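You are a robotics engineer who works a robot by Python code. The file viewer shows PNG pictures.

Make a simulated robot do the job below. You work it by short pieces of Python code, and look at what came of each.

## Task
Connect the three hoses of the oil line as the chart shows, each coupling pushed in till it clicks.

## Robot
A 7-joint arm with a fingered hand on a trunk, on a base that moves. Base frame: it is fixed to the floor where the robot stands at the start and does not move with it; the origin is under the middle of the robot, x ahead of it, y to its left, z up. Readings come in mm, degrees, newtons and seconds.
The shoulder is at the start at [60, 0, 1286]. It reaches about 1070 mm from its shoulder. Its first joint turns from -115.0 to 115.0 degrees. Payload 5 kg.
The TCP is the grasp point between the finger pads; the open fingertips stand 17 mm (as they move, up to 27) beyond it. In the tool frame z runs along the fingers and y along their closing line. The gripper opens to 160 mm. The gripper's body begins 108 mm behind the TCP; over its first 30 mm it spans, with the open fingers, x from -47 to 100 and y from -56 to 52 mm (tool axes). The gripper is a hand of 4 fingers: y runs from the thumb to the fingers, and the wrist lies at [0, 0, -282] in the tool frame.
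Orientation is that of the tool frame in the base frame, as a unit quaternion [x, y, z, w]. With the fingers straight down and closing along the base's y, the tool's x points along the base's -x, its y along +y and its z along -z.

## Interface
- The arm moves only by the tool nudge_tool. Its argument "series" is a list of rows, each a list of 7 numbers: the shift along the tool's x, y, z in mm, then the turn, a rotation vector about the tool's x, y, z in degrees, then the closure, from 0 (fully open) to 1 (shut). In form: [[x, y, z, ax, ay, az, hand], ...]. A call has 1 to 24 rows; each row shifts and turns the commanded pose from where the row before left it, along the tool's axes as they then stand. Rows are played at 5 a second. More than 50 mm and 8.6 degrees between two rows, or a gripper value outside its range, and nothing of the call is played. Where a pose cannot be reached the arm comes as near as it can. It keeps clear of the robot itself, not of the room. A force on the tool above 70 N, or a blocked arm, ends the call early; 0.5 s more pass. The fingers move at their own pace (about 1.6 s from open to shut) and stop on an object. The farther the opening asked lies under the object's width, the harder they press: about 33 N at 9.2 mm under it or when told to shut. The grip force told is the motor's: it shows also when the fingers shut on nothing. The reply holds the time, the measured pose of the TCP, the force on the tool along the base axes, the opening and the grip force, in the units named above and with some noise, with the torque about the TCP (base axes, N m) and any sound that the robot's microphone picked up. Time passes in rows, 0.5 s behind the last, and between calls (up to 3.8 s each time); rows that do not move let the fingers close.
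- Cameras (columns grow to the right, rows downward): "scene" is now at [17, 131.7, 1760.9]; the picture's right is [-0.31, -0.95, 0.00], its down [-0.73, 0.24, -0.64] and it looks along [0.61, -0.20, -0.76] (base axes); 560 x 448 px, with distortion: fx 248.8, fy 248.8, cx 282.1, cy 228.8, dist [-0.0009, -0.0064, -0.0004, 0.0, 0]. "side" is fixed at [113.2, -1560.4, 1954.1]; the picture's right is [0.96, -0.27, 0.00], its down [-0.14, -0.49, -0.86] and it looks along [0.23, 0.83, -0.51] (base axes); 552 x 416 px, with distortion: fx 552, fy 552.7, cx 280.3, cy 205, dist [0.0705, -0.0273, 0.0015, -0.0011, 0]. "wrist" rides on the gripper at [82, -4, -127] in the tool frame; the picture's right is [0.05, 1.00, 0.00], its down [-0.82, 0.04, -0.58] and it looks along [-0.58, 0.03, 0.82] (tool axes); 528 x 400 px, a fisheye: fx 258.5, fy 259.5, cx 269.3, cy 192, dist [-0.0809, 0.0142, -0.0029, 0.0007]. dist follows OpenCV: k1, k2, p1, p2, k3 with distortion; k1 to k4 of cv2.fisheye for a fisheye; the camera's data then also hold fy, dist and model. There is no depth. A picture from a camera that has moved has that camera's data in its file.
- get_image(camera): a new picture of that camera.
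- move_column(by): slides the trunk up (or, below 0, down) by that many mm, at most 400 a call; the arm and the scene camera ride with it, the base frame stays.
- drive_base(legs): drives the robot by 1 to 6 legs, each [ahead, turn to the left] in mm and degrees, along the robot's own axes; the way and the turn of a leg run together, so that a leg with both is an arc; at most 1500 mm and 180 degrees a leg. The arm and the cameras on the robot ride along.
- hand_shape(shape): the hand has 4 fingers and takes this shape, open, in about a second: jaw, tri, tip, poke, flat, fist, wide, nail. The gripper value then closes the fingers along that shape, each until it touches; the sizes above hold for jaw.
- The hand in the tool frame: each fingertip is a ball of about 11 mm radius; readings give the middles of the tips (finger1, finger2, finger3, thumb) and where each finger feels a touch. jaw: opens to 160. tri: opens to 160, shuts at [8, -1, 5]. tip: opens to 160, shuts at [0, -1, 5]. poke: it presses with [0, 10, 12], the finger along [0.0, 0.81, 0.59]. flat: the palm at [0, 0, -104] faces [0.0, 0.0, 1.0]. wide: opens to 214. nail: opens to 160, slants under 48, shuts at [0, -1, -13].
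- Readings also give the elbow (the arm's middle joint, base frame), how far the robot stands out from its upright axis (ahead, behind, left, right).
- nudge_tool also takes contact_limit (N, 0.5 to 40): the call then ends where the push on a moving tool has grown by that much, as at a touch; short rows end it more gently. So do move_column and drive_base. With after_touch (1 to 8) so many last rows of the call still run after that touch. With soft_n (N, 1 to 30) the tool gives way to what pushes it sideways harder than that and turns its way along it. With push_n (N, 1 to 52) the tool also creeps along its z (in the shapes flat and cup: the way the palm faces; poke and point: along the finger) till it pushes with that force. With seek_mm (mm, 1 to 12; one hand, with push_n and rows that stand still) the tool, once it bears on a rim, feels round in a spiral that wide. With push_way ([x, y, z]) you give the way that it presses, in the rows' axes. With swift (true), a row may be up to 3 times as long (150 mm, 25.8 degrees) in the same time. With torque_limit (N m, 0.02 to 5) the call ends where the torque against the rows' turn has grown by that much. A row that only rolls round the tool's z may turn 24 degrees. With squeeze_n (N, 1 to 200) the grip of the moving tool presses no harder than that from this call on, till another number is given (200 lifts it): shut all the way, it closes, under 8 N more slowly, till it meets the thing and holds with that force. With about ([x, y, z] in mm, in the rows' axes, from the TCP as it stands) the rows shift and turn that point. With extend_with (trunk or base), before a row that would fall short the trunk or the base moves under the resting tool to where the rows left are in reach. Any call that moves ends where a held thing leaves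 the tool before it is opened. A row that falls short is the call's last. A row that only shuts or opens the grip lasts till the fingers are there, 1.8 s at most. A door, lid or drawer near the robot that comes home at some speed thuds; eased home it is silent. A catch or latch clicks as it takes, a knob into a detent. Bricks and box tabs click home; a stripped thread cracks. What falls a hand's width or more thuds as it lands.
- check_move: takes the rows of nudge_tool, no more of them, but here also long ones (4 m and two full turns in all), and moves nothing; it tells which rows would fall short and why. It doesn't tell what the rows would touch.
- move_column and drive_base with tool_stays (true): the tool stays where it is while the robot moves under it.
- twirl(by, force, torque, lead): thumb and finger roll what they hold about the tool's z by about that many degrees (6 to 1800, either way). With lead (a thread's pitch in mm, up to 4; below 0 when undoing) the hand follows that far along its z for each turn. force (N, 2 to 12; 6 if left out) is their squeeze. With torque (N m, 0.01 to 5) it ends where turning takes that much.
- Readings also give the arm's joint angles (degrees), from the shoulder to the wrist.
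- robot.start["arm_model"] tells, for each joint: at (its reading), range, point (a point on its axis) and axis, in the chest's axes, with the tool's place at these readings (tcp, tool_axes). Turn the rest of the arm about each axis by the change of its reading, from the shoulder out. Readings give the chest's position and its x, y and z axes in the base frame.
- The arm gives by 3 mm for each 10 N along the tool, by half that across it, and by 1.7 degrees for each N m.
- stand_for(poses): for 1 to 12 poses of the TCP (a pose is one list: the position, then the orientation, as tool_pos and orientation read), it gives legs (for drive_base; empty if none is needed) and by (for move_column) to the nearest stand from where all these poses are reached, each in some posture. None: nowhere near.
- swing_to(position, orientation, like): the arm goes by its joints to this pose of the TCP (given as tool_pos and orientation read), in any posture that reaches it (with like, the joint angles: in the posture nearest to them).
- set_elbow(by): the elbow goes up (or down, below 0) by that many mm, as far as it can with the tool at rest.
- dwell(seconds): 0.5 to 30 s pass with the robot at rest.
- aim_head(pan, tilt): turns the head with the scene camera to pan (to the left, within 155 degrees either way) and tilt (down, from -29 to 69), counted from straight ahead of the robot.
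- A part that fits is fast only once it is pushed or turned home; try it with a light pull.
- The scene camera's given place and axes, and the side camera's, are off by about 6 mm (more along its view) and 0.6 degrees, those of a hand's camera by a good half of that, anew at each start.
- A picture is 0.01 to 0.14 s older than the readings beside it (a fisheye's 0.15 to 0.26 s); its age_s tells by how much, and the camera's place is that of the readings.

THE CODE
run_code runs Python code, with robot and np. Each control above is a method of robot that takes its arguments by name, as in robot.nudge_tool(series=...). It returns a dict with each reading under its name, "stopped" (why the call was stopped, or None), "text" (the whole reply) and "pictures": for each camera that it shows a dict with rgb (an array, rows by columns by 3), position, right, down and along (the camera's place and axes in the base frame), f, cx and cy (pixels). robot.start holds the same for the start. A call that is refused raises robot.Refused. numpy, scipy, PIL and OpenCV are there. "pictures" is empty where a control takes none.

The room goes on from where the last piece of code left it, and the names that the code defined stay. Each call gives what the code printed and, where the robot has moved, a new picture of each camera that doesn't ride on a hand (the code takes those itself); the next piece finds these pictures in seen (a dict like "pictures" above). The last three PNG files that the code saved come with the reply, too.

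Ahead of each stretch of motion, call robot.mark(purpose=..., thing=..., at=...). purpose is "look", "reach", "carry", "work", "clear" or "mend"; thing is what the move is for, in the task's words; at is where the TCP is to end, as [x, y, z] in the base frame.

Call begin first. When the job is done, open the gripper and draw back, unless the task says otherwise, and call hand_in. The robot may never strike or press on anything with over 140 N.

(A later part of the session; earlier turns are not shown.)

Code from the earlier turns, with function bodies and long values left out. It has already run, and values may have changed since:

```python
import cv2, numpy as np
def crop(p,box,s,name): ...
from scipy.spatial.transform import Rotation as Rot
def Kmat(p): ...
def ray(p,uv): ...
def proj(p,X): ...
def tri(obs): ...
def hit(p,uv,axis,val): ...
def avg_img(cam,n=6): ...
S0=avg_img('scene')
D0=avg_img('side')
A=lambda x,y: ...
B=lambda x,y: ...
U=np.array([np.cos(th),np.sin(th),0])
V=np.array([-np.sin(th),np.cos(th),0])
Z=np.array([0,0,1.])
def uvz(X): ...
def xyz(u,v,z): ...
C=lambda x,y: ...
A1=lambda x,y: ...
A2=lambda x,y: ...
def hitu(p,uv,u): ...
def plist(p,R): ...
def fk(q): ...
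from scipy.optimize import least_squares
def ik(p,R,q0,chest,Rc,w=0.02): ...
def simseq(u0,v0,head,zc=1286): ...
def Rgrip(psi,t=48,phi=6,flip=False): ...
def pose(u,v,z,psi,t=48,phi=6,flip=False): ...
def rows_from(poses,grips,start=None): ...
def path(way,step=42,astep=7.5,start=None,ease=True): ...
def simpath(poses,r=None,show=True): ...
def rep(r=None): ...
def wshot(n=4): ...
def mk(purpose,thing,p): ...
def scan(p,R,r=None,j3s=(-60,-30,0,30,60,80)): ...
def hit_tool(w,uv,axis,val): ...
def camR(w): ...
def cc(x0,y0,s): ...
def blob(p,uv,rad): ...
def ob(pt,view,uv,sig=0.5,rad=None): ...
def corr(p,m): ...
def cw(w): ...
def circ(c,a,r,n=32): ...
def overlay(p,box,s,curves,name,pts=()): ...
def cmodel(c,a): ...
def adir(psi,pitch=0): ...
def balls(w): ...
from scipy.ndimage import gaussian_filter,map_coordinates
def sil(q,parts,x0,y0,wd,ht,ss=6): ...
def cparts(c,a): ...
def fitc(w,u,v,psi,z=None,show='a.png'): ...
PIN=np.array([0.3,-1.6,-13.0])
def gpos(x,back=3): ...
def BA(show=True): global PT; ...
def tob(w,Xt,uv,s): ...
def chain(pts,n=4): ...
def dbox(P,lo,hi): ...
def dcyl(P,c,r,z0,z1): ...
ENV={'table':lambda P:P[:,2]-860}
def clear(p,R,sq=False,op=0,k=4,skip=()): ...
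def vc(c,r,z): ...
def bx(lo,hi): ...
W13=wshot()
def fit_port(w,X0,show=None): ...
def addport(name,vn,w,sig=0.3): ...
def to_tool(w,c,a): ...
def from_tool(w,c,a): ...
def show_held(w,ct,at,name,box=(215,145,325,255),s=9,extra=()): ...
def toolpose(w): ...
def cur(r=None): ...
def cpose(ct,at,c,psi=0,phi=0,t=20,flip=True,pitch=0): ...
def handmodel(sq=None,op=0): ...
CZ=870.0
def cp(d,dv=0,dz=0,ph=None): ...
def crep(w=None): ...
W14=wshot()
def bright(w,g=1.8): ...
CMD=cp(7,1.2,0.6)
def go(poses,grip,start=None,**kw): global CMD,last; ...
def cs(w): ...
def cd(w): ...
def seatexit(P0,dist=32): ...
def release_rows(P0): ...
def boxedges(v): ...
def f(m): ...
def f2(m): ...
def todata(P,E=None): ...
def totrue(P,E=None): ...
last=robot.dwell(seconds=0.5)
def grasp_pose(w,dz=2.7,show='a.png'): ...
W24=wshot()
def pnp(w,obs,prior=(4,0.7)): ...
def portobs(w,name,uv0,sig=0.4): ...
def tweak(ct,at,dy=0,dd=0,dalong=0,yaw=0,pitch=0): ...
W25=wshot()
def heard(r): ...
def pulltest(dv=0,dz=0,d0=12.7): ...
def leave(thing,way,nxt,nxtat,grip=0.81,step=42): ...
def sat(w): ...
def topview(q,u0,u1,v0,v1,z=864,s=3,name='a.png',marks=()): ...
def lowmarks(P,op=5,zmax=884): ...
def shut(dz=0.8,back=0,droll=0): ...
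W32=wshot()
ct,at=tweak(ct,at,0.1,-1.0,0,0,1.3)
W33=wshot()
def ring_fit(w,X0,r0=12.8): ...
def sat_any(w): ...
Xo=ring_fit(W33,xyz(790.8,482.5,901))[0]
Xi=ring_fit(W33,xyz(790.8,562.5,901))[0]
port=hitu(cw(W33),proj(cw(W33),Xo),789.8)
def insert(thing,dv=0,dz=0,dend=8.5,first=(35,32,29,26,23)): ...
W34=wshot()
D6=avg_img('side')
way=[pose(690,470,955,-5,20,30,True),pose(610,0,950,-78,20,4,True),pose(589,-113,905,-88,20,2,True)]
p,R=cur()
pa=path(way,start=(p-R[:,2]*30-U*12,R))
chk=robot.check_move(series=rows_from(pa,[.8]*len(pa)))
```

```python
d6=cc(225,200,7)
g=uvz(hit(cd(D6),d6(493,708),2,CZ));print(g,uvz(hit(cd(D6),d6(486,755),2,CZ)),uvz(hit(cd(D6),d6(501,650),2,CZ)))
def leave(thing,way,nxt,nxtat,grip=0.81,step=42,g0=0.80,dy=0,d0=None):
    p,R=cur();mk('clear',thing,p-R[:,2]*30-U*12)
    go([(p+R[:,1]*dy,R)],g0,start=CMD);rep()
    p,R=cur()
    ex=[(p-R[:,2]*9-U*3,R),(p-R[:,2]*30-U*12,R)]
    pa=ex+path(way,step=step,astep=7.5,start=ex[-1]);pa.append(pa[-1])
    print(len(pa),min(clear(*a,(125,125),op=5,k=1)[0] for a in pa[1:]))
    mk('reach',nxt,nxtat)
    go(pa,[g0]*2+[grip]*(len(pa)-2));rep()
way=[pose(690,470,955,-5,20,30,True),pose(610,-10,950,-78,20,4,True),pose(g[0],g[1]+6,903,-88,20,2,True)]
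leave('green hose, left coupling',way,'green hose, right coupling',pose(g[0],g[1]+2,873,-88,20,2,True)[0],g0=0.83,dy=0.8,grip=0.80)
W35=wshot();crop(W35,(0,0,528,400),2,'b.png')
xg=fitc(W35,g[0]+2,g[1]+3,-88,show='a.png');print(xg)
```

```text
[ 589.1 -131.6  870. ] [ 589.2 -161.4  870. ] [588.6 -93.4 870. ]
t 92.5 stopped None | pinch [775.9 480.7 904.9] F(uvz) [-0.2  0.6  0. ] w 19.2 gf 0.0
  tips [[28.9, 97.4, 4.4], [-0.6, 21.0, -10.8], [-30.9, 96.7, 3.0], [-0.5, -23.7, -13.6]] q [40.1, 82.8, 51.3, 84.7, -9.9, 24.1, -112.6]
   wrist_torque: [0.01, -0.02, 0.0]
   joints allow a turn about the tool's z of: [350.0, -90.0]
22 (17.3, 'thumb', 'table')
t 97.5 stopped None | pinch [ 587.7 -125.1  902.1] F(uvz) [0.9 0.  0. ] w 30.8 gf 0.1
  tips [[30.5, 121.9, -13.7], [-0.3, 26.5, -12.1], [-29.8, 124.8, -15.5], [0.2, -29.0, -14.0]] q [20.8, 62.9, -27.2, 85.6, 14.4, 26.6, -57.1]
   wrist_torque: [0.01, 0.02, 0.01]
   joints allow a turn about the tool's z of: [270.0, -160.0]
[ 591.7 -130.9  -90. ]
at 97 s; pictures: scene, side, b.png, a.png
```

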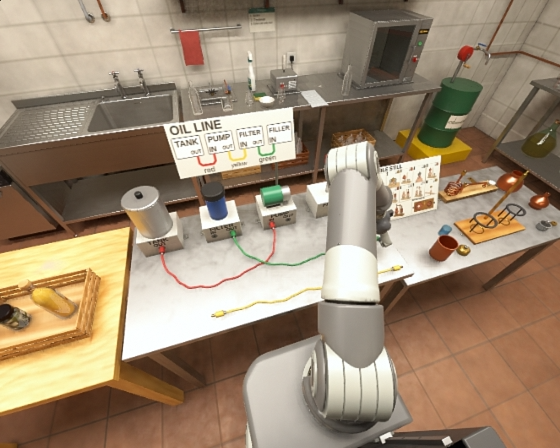

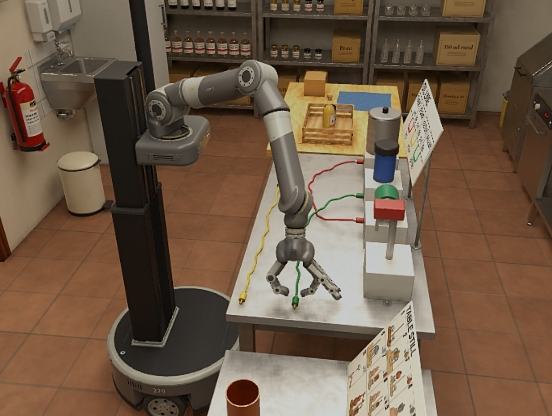

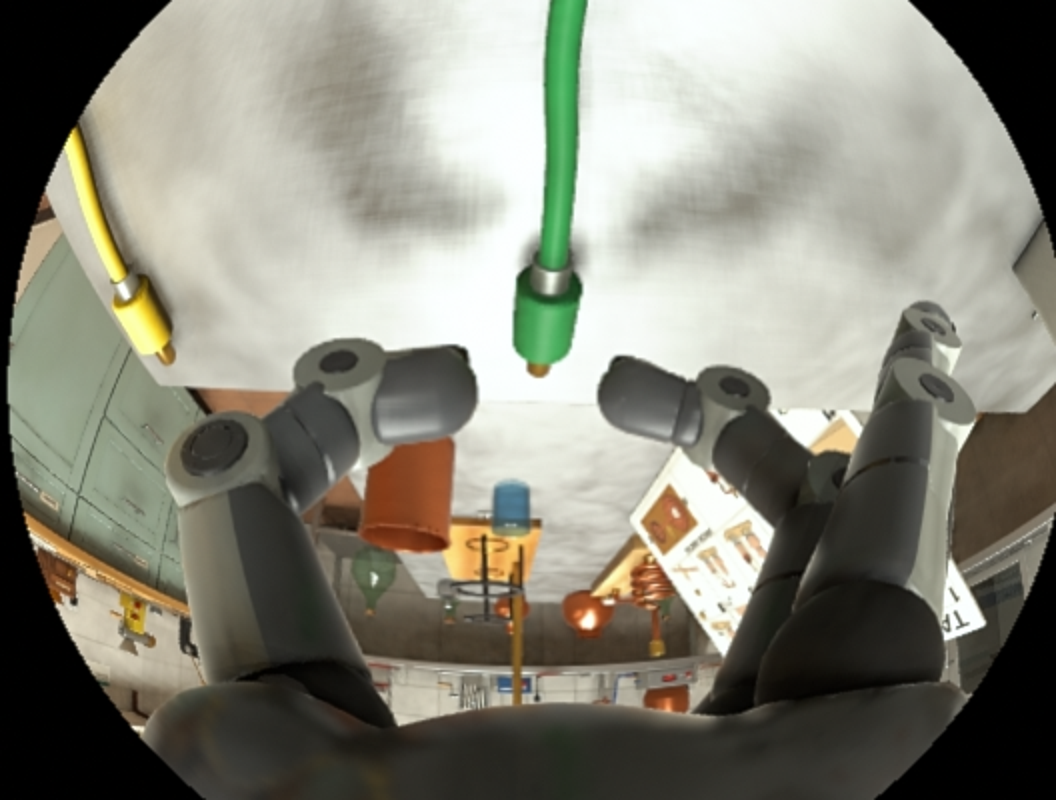

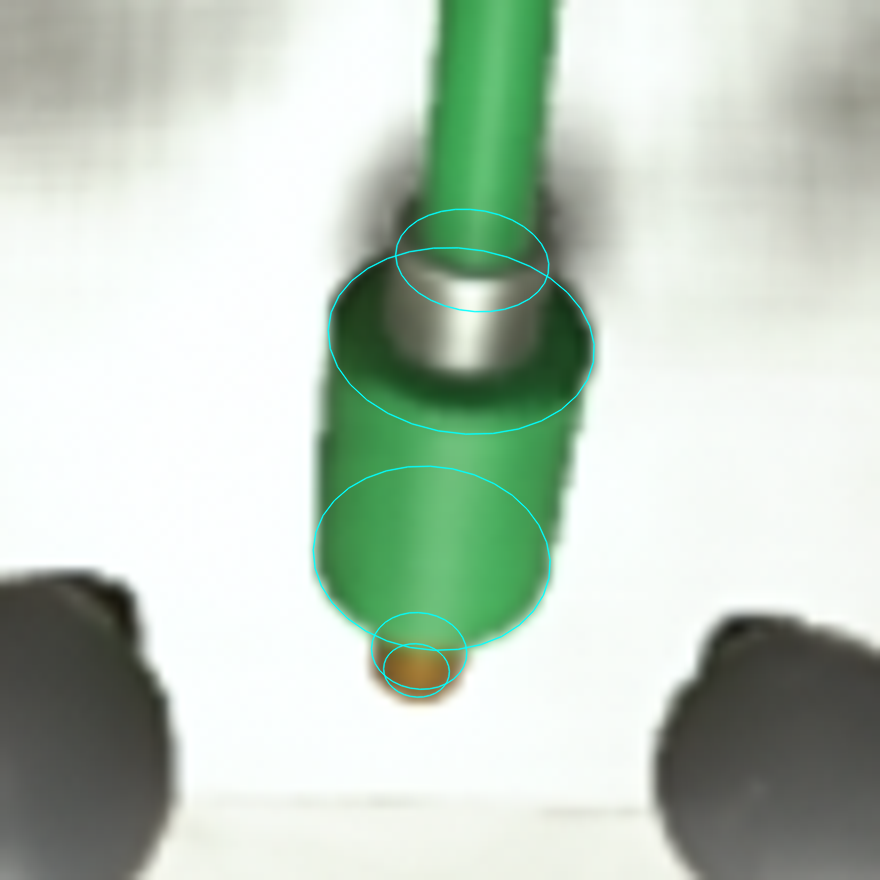

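```python
def pick(x,thing,back=2.5,t=20,phi=2,grip=0.805):
    gu,gv=gpos(x,back);g=dict(t=t,phi=phi,flip=True)
    mk('reach',thing,pose(gu,gv,872.5,x[2],**g)[0])
    p,R=cur();z0=(p+R@PIN)[2]
    pa=[pose(gu,gv,z,x[2],**g) for z in (max(z0-10,886),881,877,874.5,872.5,871,869.5,868)]
    go(pa,grip,contact_limit=5);rep()
    p,R=cur();z=(p+R@PIN)[2];print('touch z',round(z,1))
    if last['stopped'] and z<876.5: shut(0.8);return True
    return False
ok=pick(xg,'green hose, right coupling')
W36=wshot()
if ok: ct,at=grasp_pose(W36)
```

```text
t 99.9 stopped stopped in row 7: the force on the tool changed by as much as was asked; the commanded pose now lies on the row's line, as far along as the tool got | pinch [ 592.5 -126.8  873.2] F(uvz) [-0.2  0.7  2.3] w 30.9 gf 0.0
  tips [[29.6, 125.7, -14.9], [-0.3, 26.5, -12.1], [-29.8, 124.8, -15.5], [0.9, -27.7, -13.5]] q [21.1, 67.0, -27.1, 82.4, 15.5, 26.0, -54.4]
   wrist_torque: [0.05, 0.01, -0.02]
   touch: [-, -, -, [8.1, -21.2, -2.3]]
   joints allow a turn about the tool's z of: [270.0, -170.0]
   stopped in row 7: the force on the tool changed by as much as was asked; the commanded pose now lies on the row's line, as far along as the tool got
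touch z 873.7
t 102.0 stopped None | pinch [ 594.3 -127.   874. ] F(uvz) [1.7 0.6 3.3] w 13.4 gf 19.7
  tips [[29.8, 119.7, -10.7], [0.3, 15.0, -12.5], [-29.8, 99.3, 3.0], [-0.1, -20.7, -15.3]] q [21.6, 66.6, -26.4, 82.7, 16.0, 25.1, -54.6]
   mean force: [1.57, -0.41, 2.96]
   wrist_torque: [-0.06, -0.49, 0.03]
   touch: [[32.9, 119.7, -3.3], [-1.2, 6.8, -11.7], -, [1.5, -10.9, -14.3]]
   joints allow a turn about the tool's z of: [270.0, -170.0]
on table [ 595.  -129.1  -87.5] hand psi -91.0 ct [  0.4  -2.  -10.2] at [-0.938, 0.042, 0.344]
at 102 s; pictures: scene, side, a.png
```

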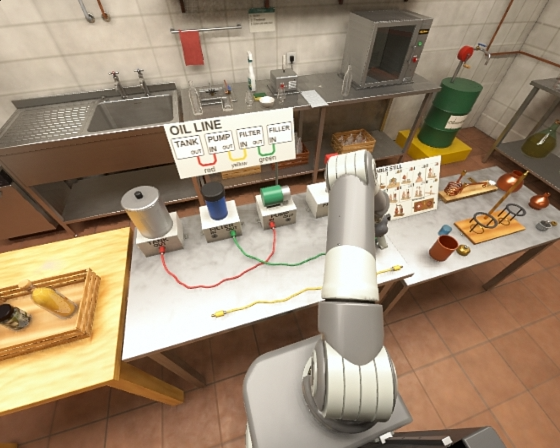

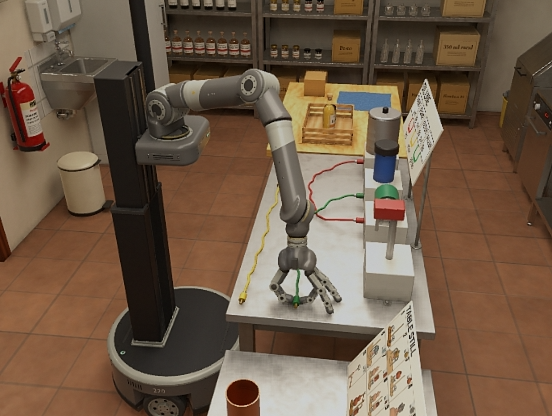

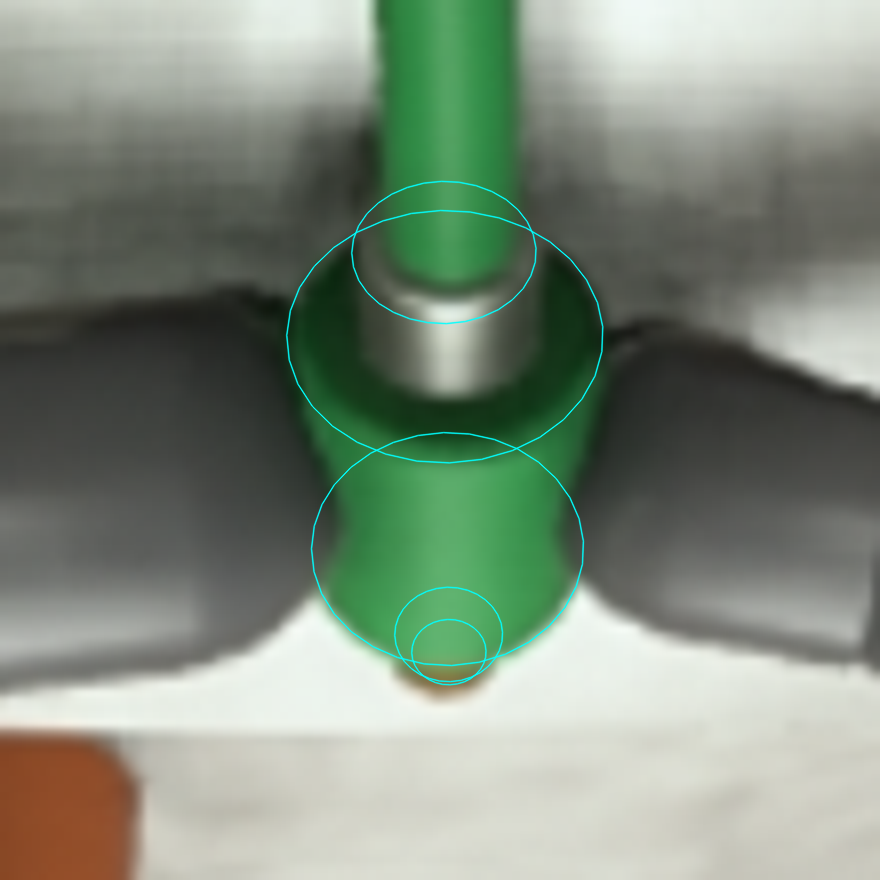

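```python
ENV['sign']=lambda P:dbox(P,(740,-700,800),(930,-235,1015))
port=PT['fillIN'].copy();T_,FL_,phi=20,True,45
p,R=CMD
lift=[(p+Z*dz,R) for dz in (4,12,22)]
way=[cpose(ct,at,xyz(612,-105,918),-72,8,20),cpose(ct,at,xyz(690,-15,918),-12,36,20),cp(64,0,3)]
pa=lift+path(way,step=30,astep=7,start=lift[-1]);pa.append(pa[-1]);print(len(pa))
print([clear(*a,(94,94),k=1)[0][0] for a in pa])
print(robot.check_move(series=rows_from(pa+[cp(10)],[1]*(len(pa)+1))[:24])['text']);simpath(pa[::2]+[cp(10)]);
for ph in (42,44,46): print(ph,clear(*cpose(ct,at,port-13*U,0,ph,20),(93,94),k=5))
```

```text
20
[-17.9, -9.9, 0.1, 5.8, 20.0, 32.2, 40.4, 44.3, 42.1, 39.9, 37.5, 35.1, 32.7, 30.3, 28.0, 24.1, 17.2, 8.0, 4.3, 4.3]
would fall short: row 21 (row 21: the arm is stretched; short by 40.0 mm and 0.0 degrees; no clear posture reaches the last pose from here; it does with the base 100.0 mm ahead and 0.0 to the left and the trunk moved by -150.0; it does with the tool turned by [-10.0, -19.0, -21.0] degrees about the base axes; with extend_with the robot looks for a place from which the rows are in reach)
fingertips at the last pose, as now bent (base frame): [[734.0, -206.0, 976.0], [722.0, -292.0, 910.0], [781.0, -250.0, 964.0], [709.0, -315.0, 886.0]]
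0 [ 594.3 -133.   864.8] [ 21.   66.7 -27.3  82.2  15.2  26.7 -54.6] 0.0 [ 437.3  203.5 1406.4]
1 [ 594.3 -133.   882.8] [ 20.6  64.7 -27.8  83.3  14.6  27.8 -55.1] 0.0 [ 433.9  207.2 1419.3]
2 [ 606.4 -119.   897.2] [ 25.4  59.3 -20.1  88.2  14.1  20.5 -62.6] 0.0 [ 411.1  189.1 1451.2]
3 [623.1 -99.2 909. ] [ 37.   54.8  -5.7  91.8  11.5  15.  -75. ] 0.0 [ 368.6  144.6 1476.7]
4 [638.9 -79.4 909.7] [ 50.2  55.6   9.5  91.    7.8  16.6 -89.7] 0.0 [ 324.7   92.4 1472.1]
5 [654.8 -59.6 910.2] [  60.1   59.6   21.3   87.7    3.7   23.1 -104.8] 0.0 [ 290.5   51.5 1449.7]
6 [670.6 -39.8 910.7] [  65.6   65.3   29.2   81.8   -0.7   33.4 -119.4] 0.0 [ 271.7   24.2 1416.3]
7 [686.4 -20.  911.2] [  67.2   71.7   34.3   73.1   -5.8   46.9 -133.2] 0.0 [ 270.2    9.8 1375.9]
8 [708.9  -2.3 906.2] [  63.4   80.9   36.7   56.3  -12.4   67.1 -146.4] 0.0 [ 297.5   14.3 1315.4]
9 [730.2   8.2 898.1] [  54.4   92.9   36.2   29.4  -19.7   92.2 -158.3] 0.0 [ 345.5   51.7 1234.3]
10 [784.2   8.2 895.1] [  46.3   99.7   37.4   11.6  -22.1   98.  -157.3] 21.6 [ 378.7   96.3 1189.6]
42 [(-9.9, 'f3', 'filler'), (3.4, 'thumb', 'table'), (3.7, 'f2', 'filler'), (3.9, 'thumb', 'filler'), (17.1, 'body', 'filler')]
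44 [(-7.3, 'f3', 'filler'), (2.0, 'thumb', 'table'), (3.7, 'f2', 'filler'), (3.9, 'thumb', 'filler'), (17.9, 'body', 'filler')]
46 [(-4.8, 'f3', 'filler'), (0.6, 'thumb', 'table'), (3.7, 'f2', 'filler'), (3.9, 'thumb', 'filler'), (16.0, 'body', 'filler')]
at 102 s; pictures: scene, side
```

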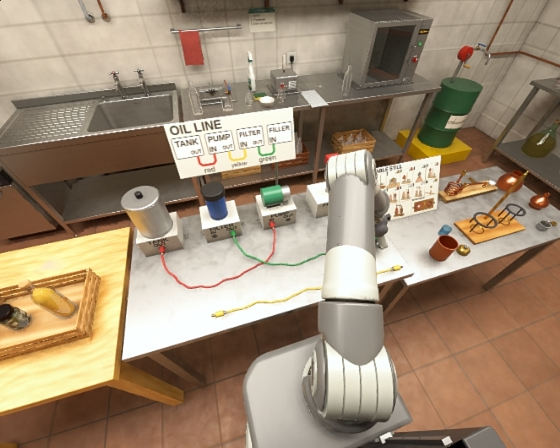

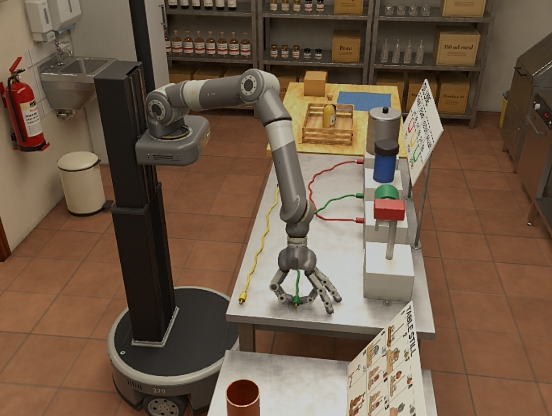

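```python
def simstand(du,dz,dh=0,dv=0):
    r=dict(last);Rc=Rot.from_euler('z',dh,degrees=True).as_matrix()@np.array(last['chest axes']).T
    r['chest position']=np.array(last['chest position'])+du*U+dv*V+dz*Z;r['chest axes']=Rc.T
    P=CMD;out=[]
    for n,ways in [('fill',[cpose(ct,at,xyz(690,-15,918),-12,36,20),cp(10)]),('yelL',[pose(660,0,950,0,20,25,True),pose(452,593,873,88,20,2,True)]),('filtIN',[pose(780,561,903,0,20,8,True)]),('yelR',[pose(431,-130,873,-93,20,2,True)]),('pumpOUT',[pose(780,221,903,0,20,46,True)])]:
        pp=path(ways,step=90,astep=15,start=P,ease=False);q=simpath(pp,r,show=False);r['joint angles']=q;P=pp[-1]
        a,b,_=fk(q);print('  ',n,q,round(np.linalg.norm(Rc@a+r['chest position']-P[0]),1))
for du,dz in ((95,0),(80,-100),(110,0)):
    print(du,dz);simstand(du,dz)
crop(D0,(150,270,330,416),6,'a.png');crop(S0,(90,270,390,400),4,'b.png')
```

```text
95 0
   fill [  64.4   88.8   43.9   46.7  -25.4   82.4 -153.9] 0.0
   yelL [  -9.3   49.4   18.6  139.1  -16.   -16.7 -131.4] 0.0
   filtIN [-20.2  51.9  -1.7 103.3  21.9   4.2 -91.6] 0.0
   yelR [ 48.3  51.7 -12.3 116.3  21.1  -5.1 -68.8] 0.0
   pumpOUT [  68.6   83.    52.5   87.3  -22.3   44.2 -130.1] 0.0
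80 -100
   fill [  61.7   76.6   35.7   51.3  -14.4   86.2 -154.6] 0.0
   yelL [   6.8   34.4   35.9  142.4  -26.2    1.6 -128.2] 0.0
   filtIN [-20.   41.1  -2.1 103.6   3.2  16.1 -79.5] 0.0
   yelR [ 39.7  39.3 -20.9 119.1  13.3   7.9 -66.5] 0.0
   pumpOUT [  66.5   69.5   51.2   90.4  -10.6   48.5 -132.6] 0.0
110 0
   fill [  67.3   87.8   45.2   51.2  -26.3   80.2 -153. ] 0.0
   yelL [ -10.7   49.5   18.4  140.9  -12.6  -19.3 -132.4] 0.0
   filtIN [-20.3  50.8  -1.1 106.1  25.4   2.1 -93.9] 0.0
   yelR [ 50.9  51.2 -11.2 117.6  20.7  -6.6 -69.6] 0.0
   pumpOUT [  70.7   82.7   52.7   90.1  -23.2   43.1 -129.5] 0.0
at 102 s; pictures: a.png, b.png
```

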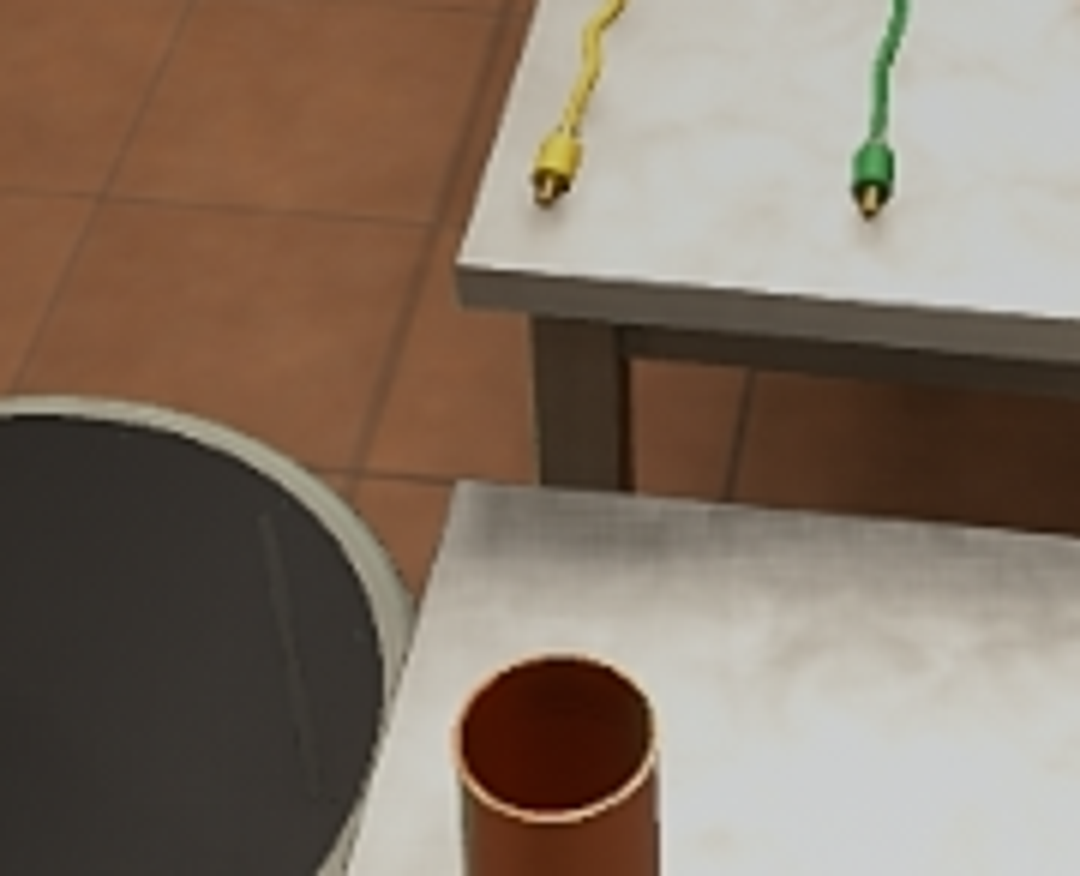

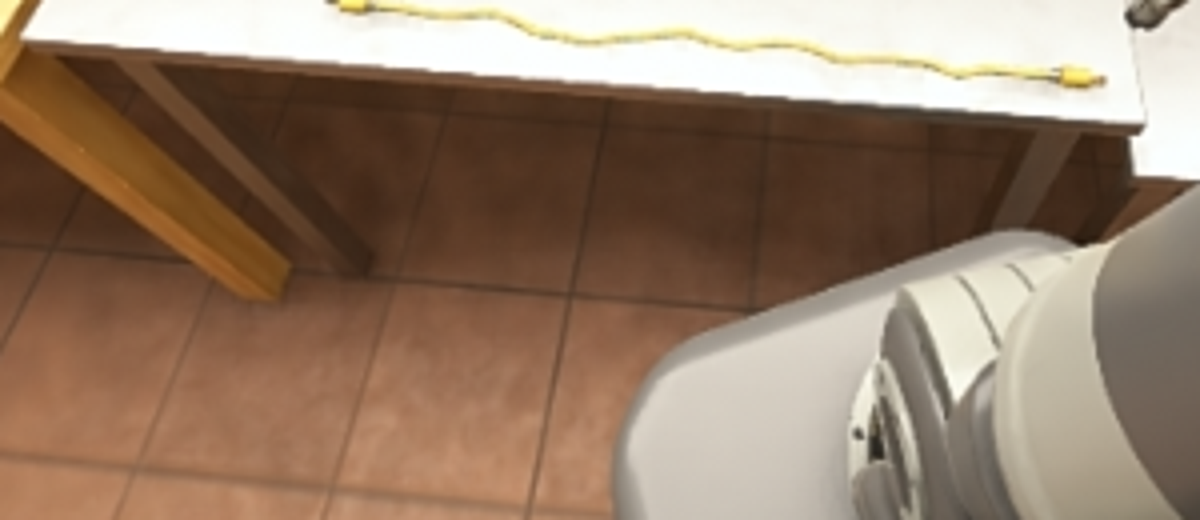

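```python
way=[cpose(ct,at,xyz(603,-108,916),-74,8,20),cpose(ct,at,xyz(630,-3,911),0,44,20)]
pa=lift+path(way,step=30,astep=7,start=lift[-1]);print(len(pa))
print([clear(*a,(94,94),k=1)[0][0] for a in pa])
chk=robot.check_move(series=rows_from(pa,[1]*len(pa)))['text'];print(chk)
if chk.startswith('every'):
    mk('carry','green hose, right coupling to FILLER IN',cp(15)[0])
    go(pa,1.0,start=CMD);rep()
    if last['stopped'] is None and last['width']>10:
        last=robot.drive_base(legs=[[90,0]]);rep();crep()
        W37=wshot();crop(bright(W37,1.4),(0,0,528,400),2,'b.png')
        show_held(bright(W37),ct,at,'a.png',box=(205,145,335,275),s=8,extra=[circ(port,U,13),circ(port,U,5)])
```

```text
18
[-17.9, -9.9, 0.1, 6.5, 22.2, 33.9, 40.7, 40.4, 37.7, 34.8, 31.8, 28.7, 25.6, 22.5, 19.4, 16.5, 13.7, 12.6]
every row is in reach
fingertips at the last pose, as now bent (base frame): [[596.0, -150.0, 988.0], [583.0, -236.0, 923.0], [642.0, -193.0, 976.0], [570.0, -260.0, 899.0]]
t 106.1 stopped None | pinch [629.5  -2.9 913.6] F(uvz) [-0.5  0.2 -0.6] w 12.0 gf 8.6
  tips [[29.9, 94.0, 4.6], [-0.2, 15.2, -12.2], [-29.7, 93.8, 5.3], [-0.1, -20.7, -15.3]] q [71.4, 80.9, 39.6, 63.0, -18.5, 74.3, -155.2]
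   wrist_torque: [0.0, 0.0, 0.0]
   touch: [-, [0.4, 6.9, -12.3], -, [0.9, -10.8, -13.3]]
   joints allow a turn about the tool's z of: [360.0, -20.0]
t 107.6 stopped None | pinch [719.8  -2.2 913.2] F(uvz) [-0.3 -0.4  0. ] w 12.6 gf 9.3
  tips [[29.9, 94.0, 4.6], [-0.2, 15.2, -12.2], [-30.3, 94.8, 5.8], [-0.1, -20.7, -15.3]] q [71.4, 80.9, 39.6, 63.0, -18.5, 74.3, -155.3]
   wrist_torque: [-0.04, -0.02, -0.02]
   touch: [-, [-0.1, 7.1, -11.9], -, [1.1, -10.8, -13.2]]
  coupling centre rel port [-67.9  -0.3  10.6] nose [-38.4  -0.4  10.6] axis yaw/pitch [-0.2  0. ]
at 108 s; pictures: scene, side, b.png, a.png
```

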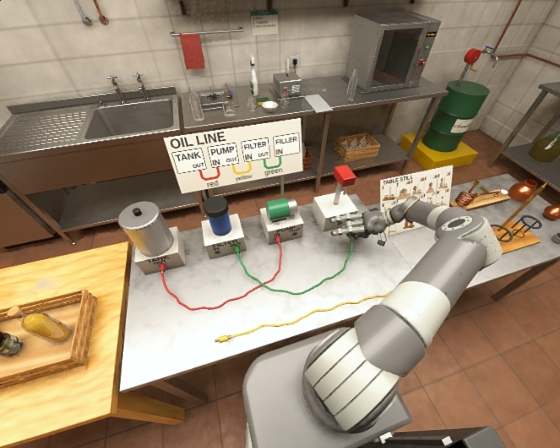

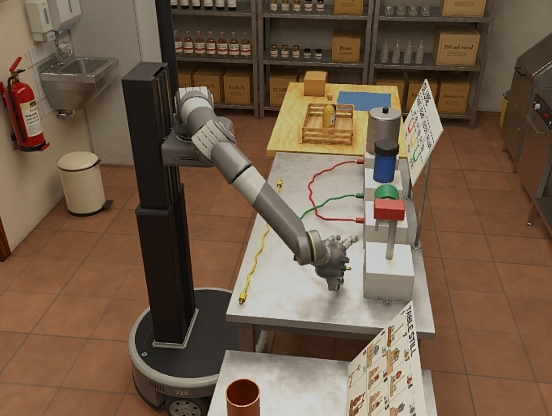

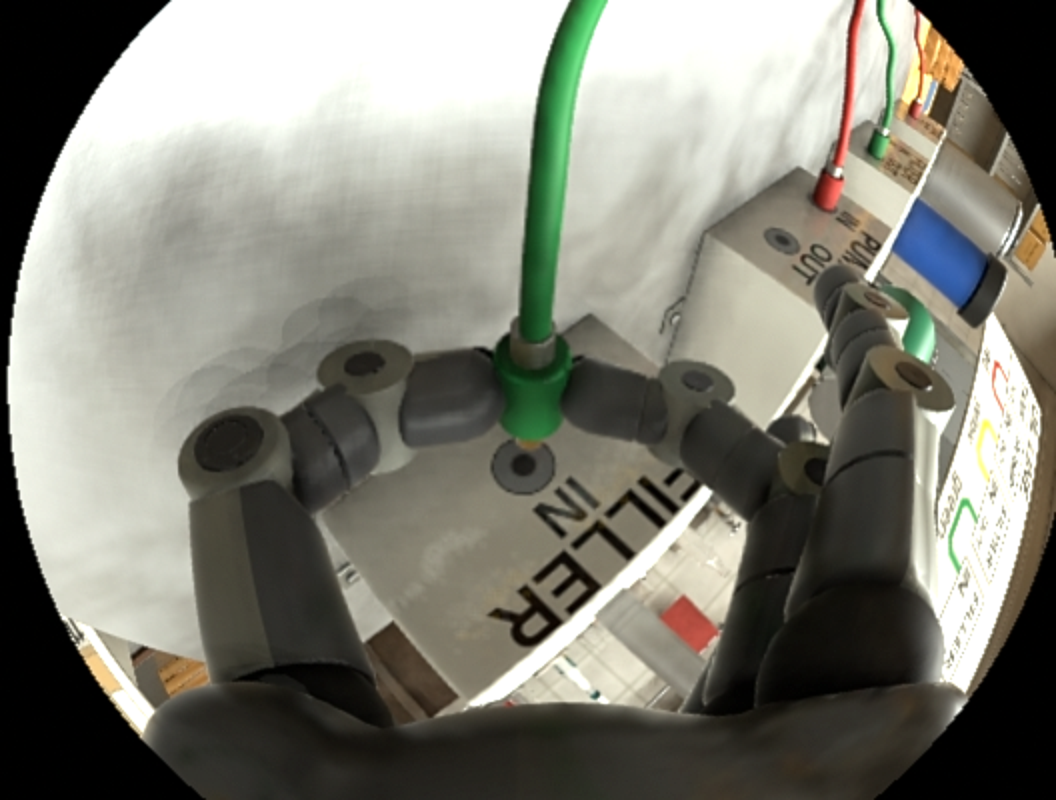

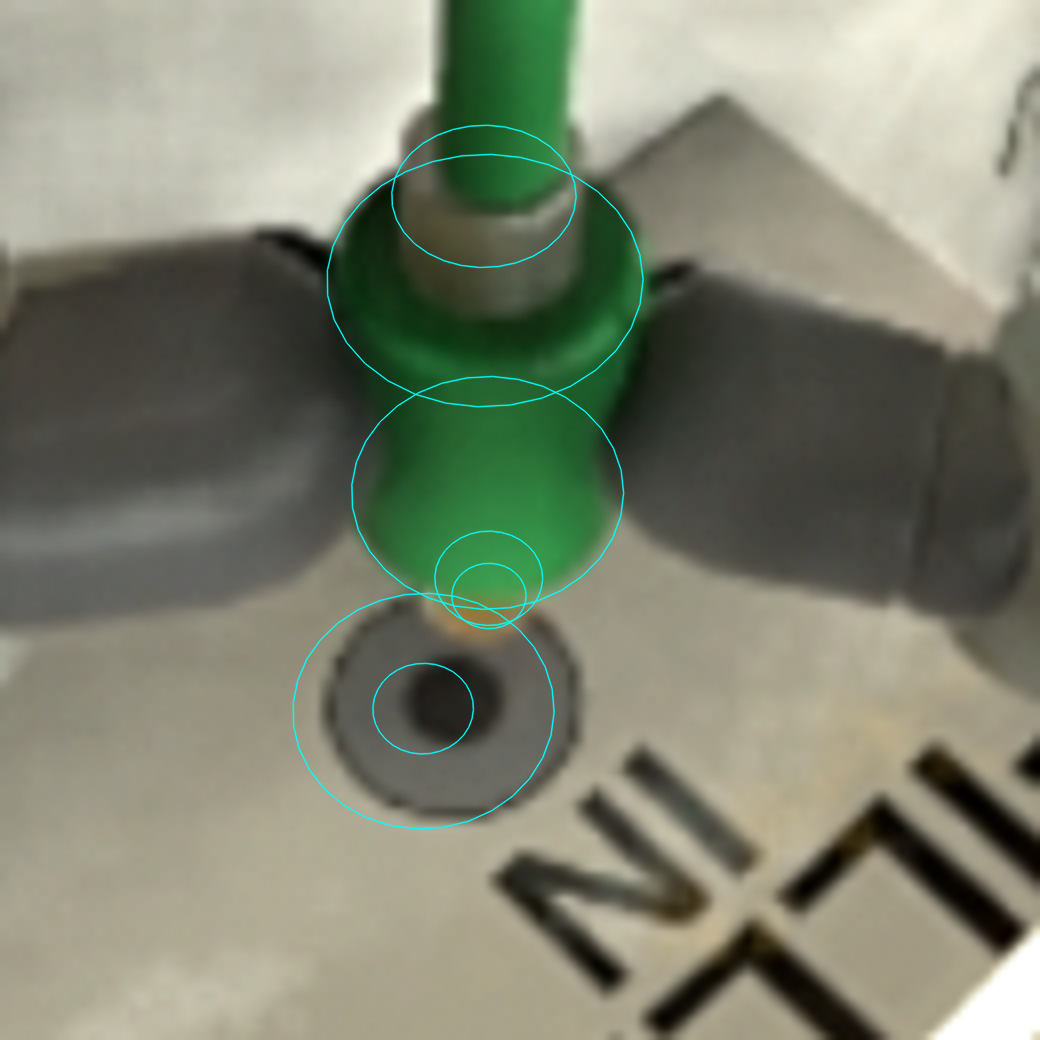

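```python
Xo,r_,n_=ring_fit(W37,hitu(cw(W37),C(523,466),790.3));print(uvz(Xo),r_,n_)
Ecor=pnp(W37,[(PT['fillIN'],proj(cw(W37),Xo),0.3),portobs(W37,'pumpOUT',C(781,240),0.7),(xyz(791.5,79.3,860.8),C(591,314),1.5),(xyz(791.5,182,860.8),C(706,231),1.5)],prior=(3,0.5))
port=todata((PT['fillIN'],np.eye(3)))[0];print(uvz(port))
ct,at=tweak(ct,at,-0.05,-1.0,0,-1.4,2.4);phi=46
show_held(bright(W37),ct,at,'b.png',box=(205,145,335,275),s=8,extra=[circ(port,U,13),circ(port,U,5)])
print(clear(*cp(13),(93,95),k=4))
pa=path([cp(52,0,2),cp(37)],step=11,astep=3);pa.append(pa[-1])
chk=robot.check_move(series=rows_from(pa+[cp(8)],[1]*(len(pa)+1)))['text'];print(chk)
if chk.startswith('every'):
    go(pa,1.0);rep();crep()
    W38=wshot();show_held(bright(W38),ct,at,'a.png',extra=[circ(port,U,13),circ(port,U,5)])
    Xo,r_,n_=ring_fit(W38,port);print(uvz(Xo),r_,n_)
```

```text
[790.3   3.  902. ] 13.24432030534165 50
pnp res [ 0.1  0.1  0.3  0.3 -0.6 -0.9 -1.  -0.2] tcp true-data [ 0.1 -2.5 -1.5] rot [-0.33, 0.14, -0.18]
[790.3   3.  902. ]
[(-1.9, 'f3', 'filler'), (2.6, 'thumb', 'filler'), (2.9, 'thumb', 'table'), (3.5, 'f2', 'filler')]
every row is in reach
fingertips at the last pose, as now bent (base frame): [[733.0, -215.0, 956.0], [725.0, -291.0, 916.0], [781.0, -249.0, 968.0], [713.0, -316.0, 892.0]]
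t 109.3 stopped None | pinch [750.5  -0.6 903.9] F(uvz) [-0.3 -0.4  0.4] w 12.7 gf 19.9
  tips [[29.9, 94.0, 4.6], [-0.2, 15.2, -12.2], [-30.3, 94.8, 5.8], [0.3, -21.0, -14.5]] q [64.7, 86.5, 38.9, 49.2, -21.8, 84.9, -158.8]
   wrist_torque: [-0.04, -0.07, 0.03]
   touch: [-, [0.2, 6.2, -11.7], [-33.9, 90.6, 11.9], [1.0, -11.0, -13.3]]
   joints allow a turn about the tool's z of: [360.0, -20.0]
  coupling centre rel port [-39.4  -1.4   0.8] nose [-9.9 -1.4  0.8] axis yaw/pitch [-0.  0.]
[790.3   2.1 902.9] 13.248706597959718 44
at 109 s; pictures: scene, side, b.png, a.png
```

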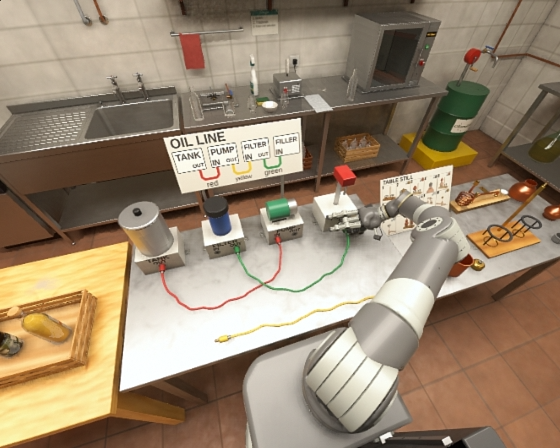

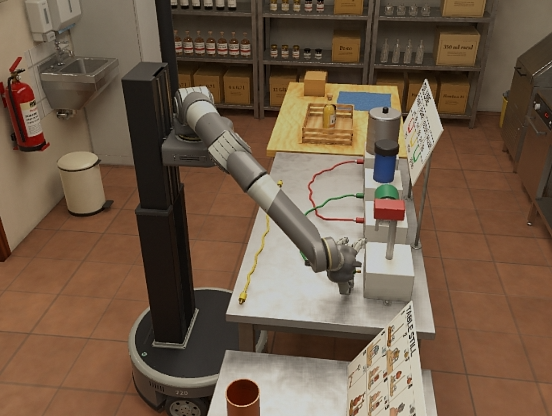

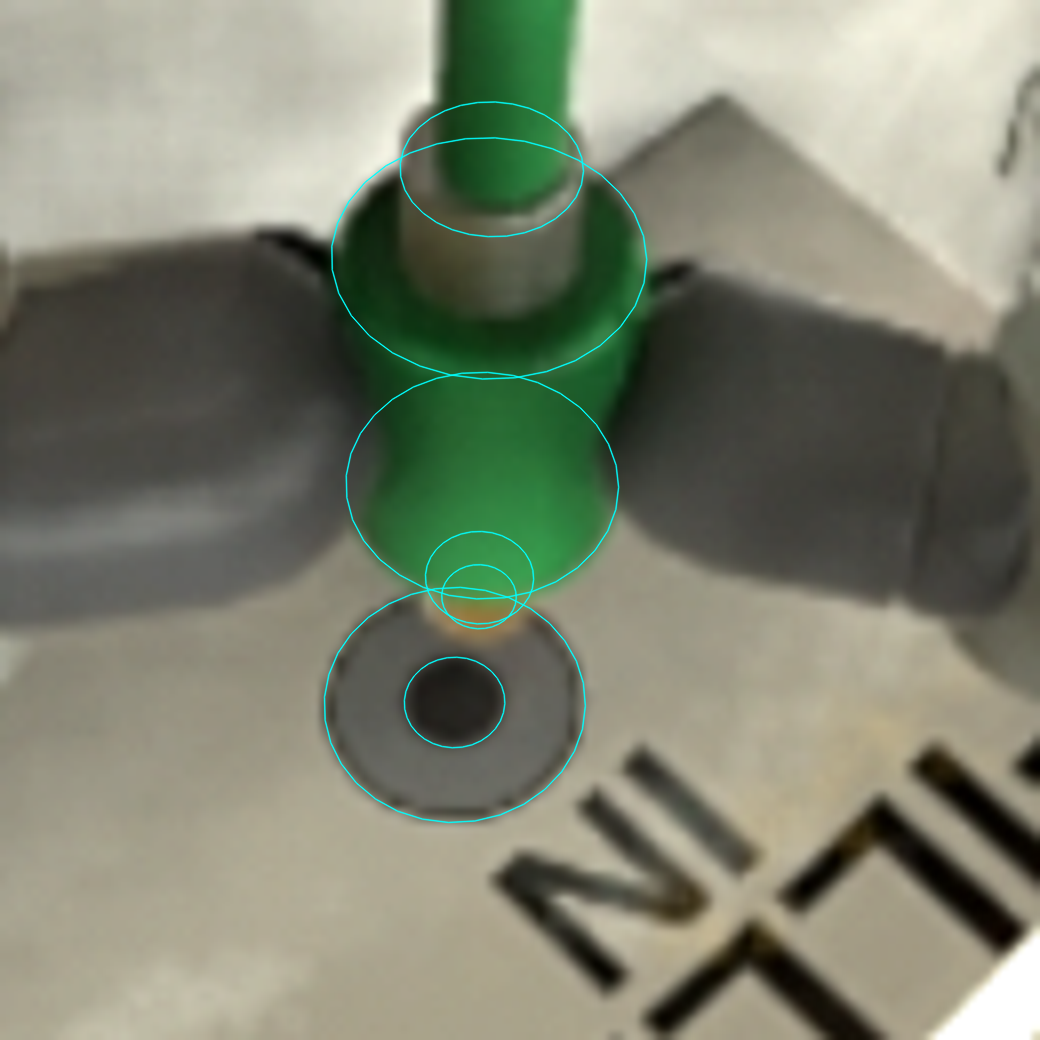

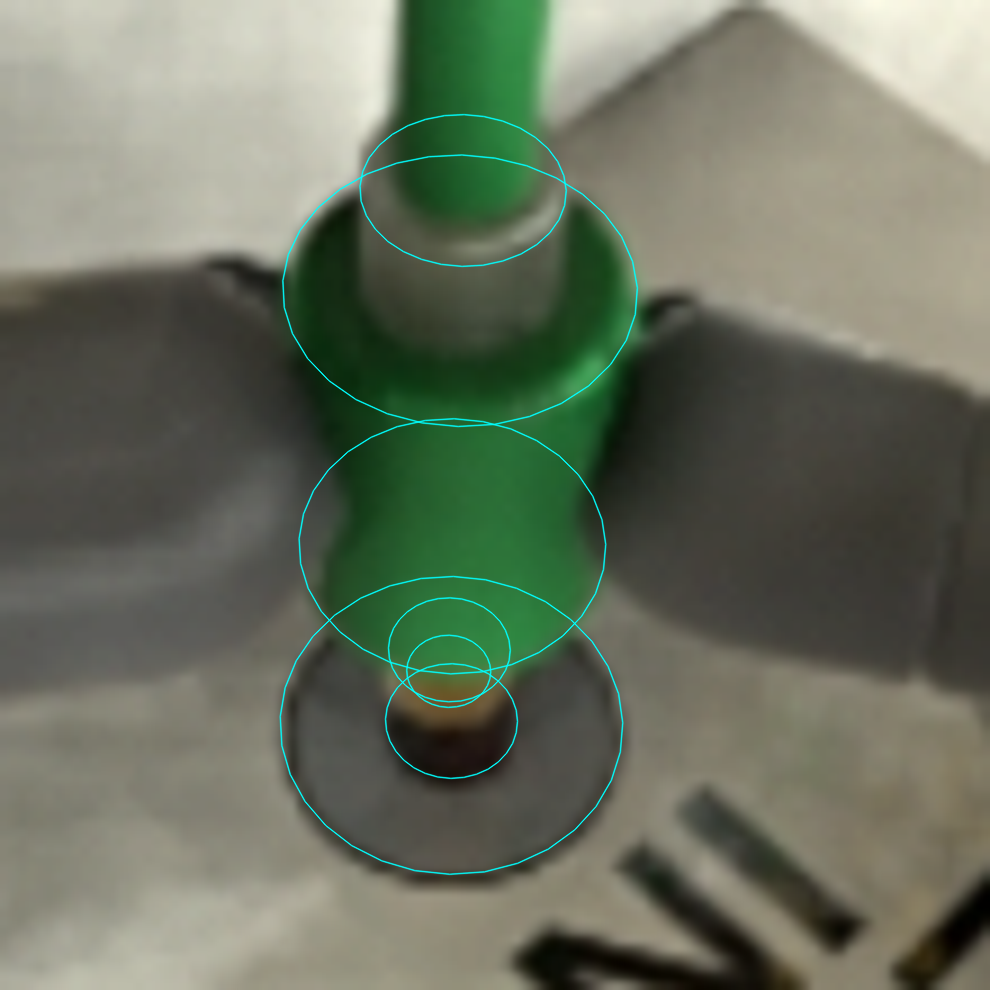

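```python
port=Xo.copy();phi=48;ct,at=tweak(ct,at,0,0.2,0,0,0.3)
r=insert('green hose, right coupling into FILLER IN',0,0,first=(38,35,32,29,26,23))
W39=wshot();show_held(bright(W39),ct,at,'a.png',extra=[circ(port,U,13),circ(port,U,5)])
```

```text
t 111.1 stopped None | pinch [766.1   1.1 904.4] F(uvz) [-4.  0.  0.] w 11.3 gf 18.8
  tips [[30.3, 95.0, 4.9], [-0.2, 15.2, -12.2], [-30.3, 94.8, 5.8], [0.3, -21.0, -14.5]] q [60.7, 90.6, 38.5, 39.0, -23.4, 93.2, -161.2]
   wrist_torque: [0.0, -0.03, -0.03]
   touch: [-, [0.3, 6.7, -11.9], -, [0.5, -11.0, -12.0]]
   joints allow a turn about the tool's z of: [360.0, -10.0]
  coupling centre rel port [-23.9   1.   -0.6] nose [ 5.6  1.1 -0.7] axis yaw/pitch [ 0.2 -0.1]
t 112.6 stopped None | pinch [777.3   0.3 903.6] F(uvz) [-15.1   3.1   1.1] w 11.4 gf 19.7
  tips [[29.8, 93.9, 5.5], [-0.2, 15.2, -12.2], [-29.1, 95.3, 4.2], [0.2, -20.5, -14.2]] q [58.2, 92.7, 38.2, 33.3, -24.1, 96.4, -161.9]
   wrist_torque: [-0.08, -0.17, -0.12]
   touch: [-, [-1.6, 7.4, -11.3], [-29.8, 86.4, 11.8], [0.6, -10.8, -12.1]]
   joints allow a turn about the tool's z of: [350.0, -10.0]
   heard: snap
  coupling centre rel port [-13.3  -0.2  -2.6] nose [16.2 -0.2 -2.7] axis yaw/pitch [ 0.1 -0.2]
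at 113 s; pictures: scene, side, a.png
```

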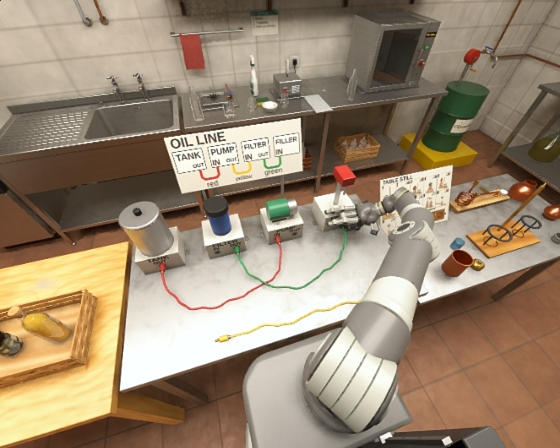

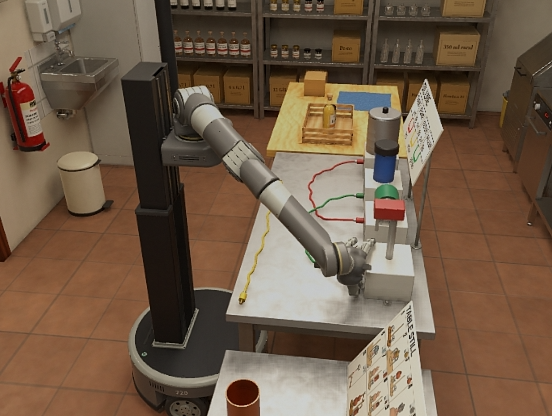

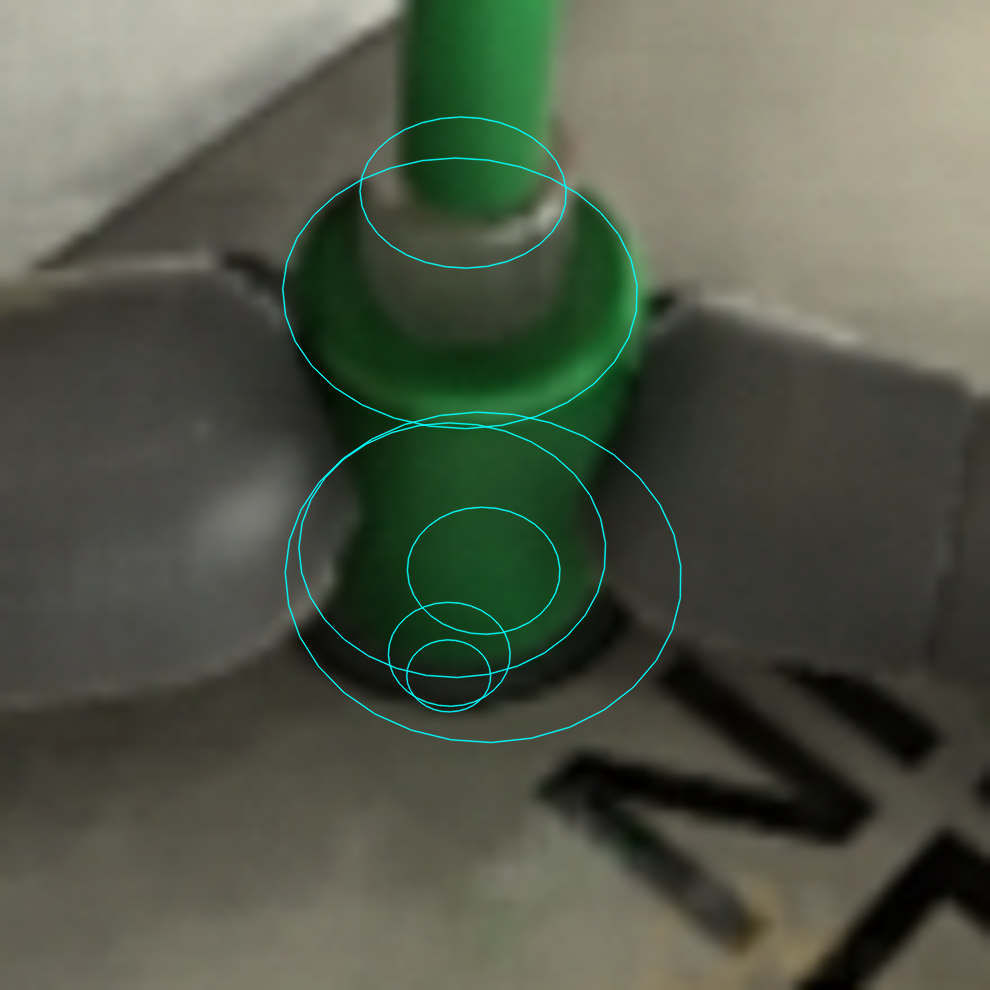

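```python
pulltest(0,-0.5,13.3)
S7=avg_img('scene');crop(S7,(140,225,400,370),4,'b.png')
s7=cc(140,225,4)
print(uvz(hit(cs(S7),(223.5,338.5),2,CZ)))
way=[pose(680,20,960,5,20,32,True),pose(470,520,945,78,20,3,True),pose(451,586,903,87,20,1,True)]
p,R=cur();pa=path(way,start=(p-R[:,2]*30-U*12,R));print(len(pa),min(clear(*a,(125,125),op=5,k=1)[0] for a in pa))
chk=robot.check_move(series=rows_from(pa+[pose(451,590,872,87,20,1,True)],[.8]*(len(pa)+1)));print(chk['text']);simpath(pa[::2]+pa[-1:]);
```

```text
t 113.5 stopped None | pinch [777.4   1.7 904.7] F(uvz) [ 4.7 -1.6 -0.5] w 10.9 gf 19.7
  tips [[29.8, 93.9, 5.5], [-0.2, 15.2, -12.2], [-29.1, 95.3, 4.2], [0.2, -20.5, -14.2]] q [59.1, 91.8, 38.3, 35.6, -23.7, 95.0, -161.6]
   mean force: [4.01, -4.07, 0.07]
   wrist_torque: [0.06, 0.02, 0.05]
   touch: [-, [0.0, 7.1, -11.5], [-28.0, 87.0, 10.8], [1.0, -10.7, -11.9]]
   joints allow a turn about the tool's z of: [360.0, -10.0]
  coupling centre rel port [-13.    0.4  -1.4] nose [16.5  0.5 -1.5] axis yaw/pitch [ 0.2 -0.1]
[447.6 590.4 870. ]
19 (24.6, 'thumb', 'table')
every row is in reach
fingertips at the last pose, as now bent (base frame): [[548.0, 393.0, 848.0], [629.0, 378.0, 873.0], [572.0, 444.0, 870.0], [660.0, 363.0, 874.0]]
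0 [747.2  -3.9 922.1] [  66.3   84.7   40.2   49.3  -24.7   88.2 -159.9] 0.0 [ 376.2    6.5 1292.2]
1 [687.   35.5 946.6] [  77.6   69.3   43.9   83.   -24.    61.9 -152.6] 0.0 [ 303.8   -7.5 1397. ]
2 [651.  104.4 947.9] [  81.1   64.5   47.3   99.1  -27.3   51.3 -152.3] 0.0 [ 281.5   -2.4 1429.2]
3 [619.  178.2 945.3] [  81.6   61.4   49.6  111.9  -31.4   42.7 -151.2] 0.0 [ 277.7    5.4 1449.2]
4 [587.1 252.  942.7] [  79.1   58.1   50.5  123.1  -35.7   33.7 -147.9] 0.0 [ 291.1   19.8 1469.8]
5 [555.1 325.8 940. ] [  71.7   53.6   49.1  132.8  -39.5   23.4 -142. ] 0.0 [ 326.8   49.4 1495.4]
6 [523.2 399.6 937.4] [  56.7   47.2   44.1  140.6  -40.5   11.  -134. ] 0.0 [ 383.8  113.  1528.5]
7 [491.2 473.4 934.8] [  51.5   53.8   53.4  145.6 -101.9   21.   -78.5] 0.1 [ 422.4  117.  1496.1]
8 [463.3 544.6 919.3] [  39.    61.4   56.2  145.8 -120.4   33.5  -66.6] 0.0 [ 486.4  158.7 1452.2]
9 [449.4 590.8 890.9] [  29.4   68.1   54.3  142.5 -129.    38.9  -64. ] 0.0 [ 528.7  201.9 1409.1]
10 [449.4 590.8 890.9] [  29.4   68.2   54.3  142.5 -129.    39.   -64. ] 0.0 [ 528.7  201.7 1408.9]
at 114 s; pictures: scene, side, b.png
```

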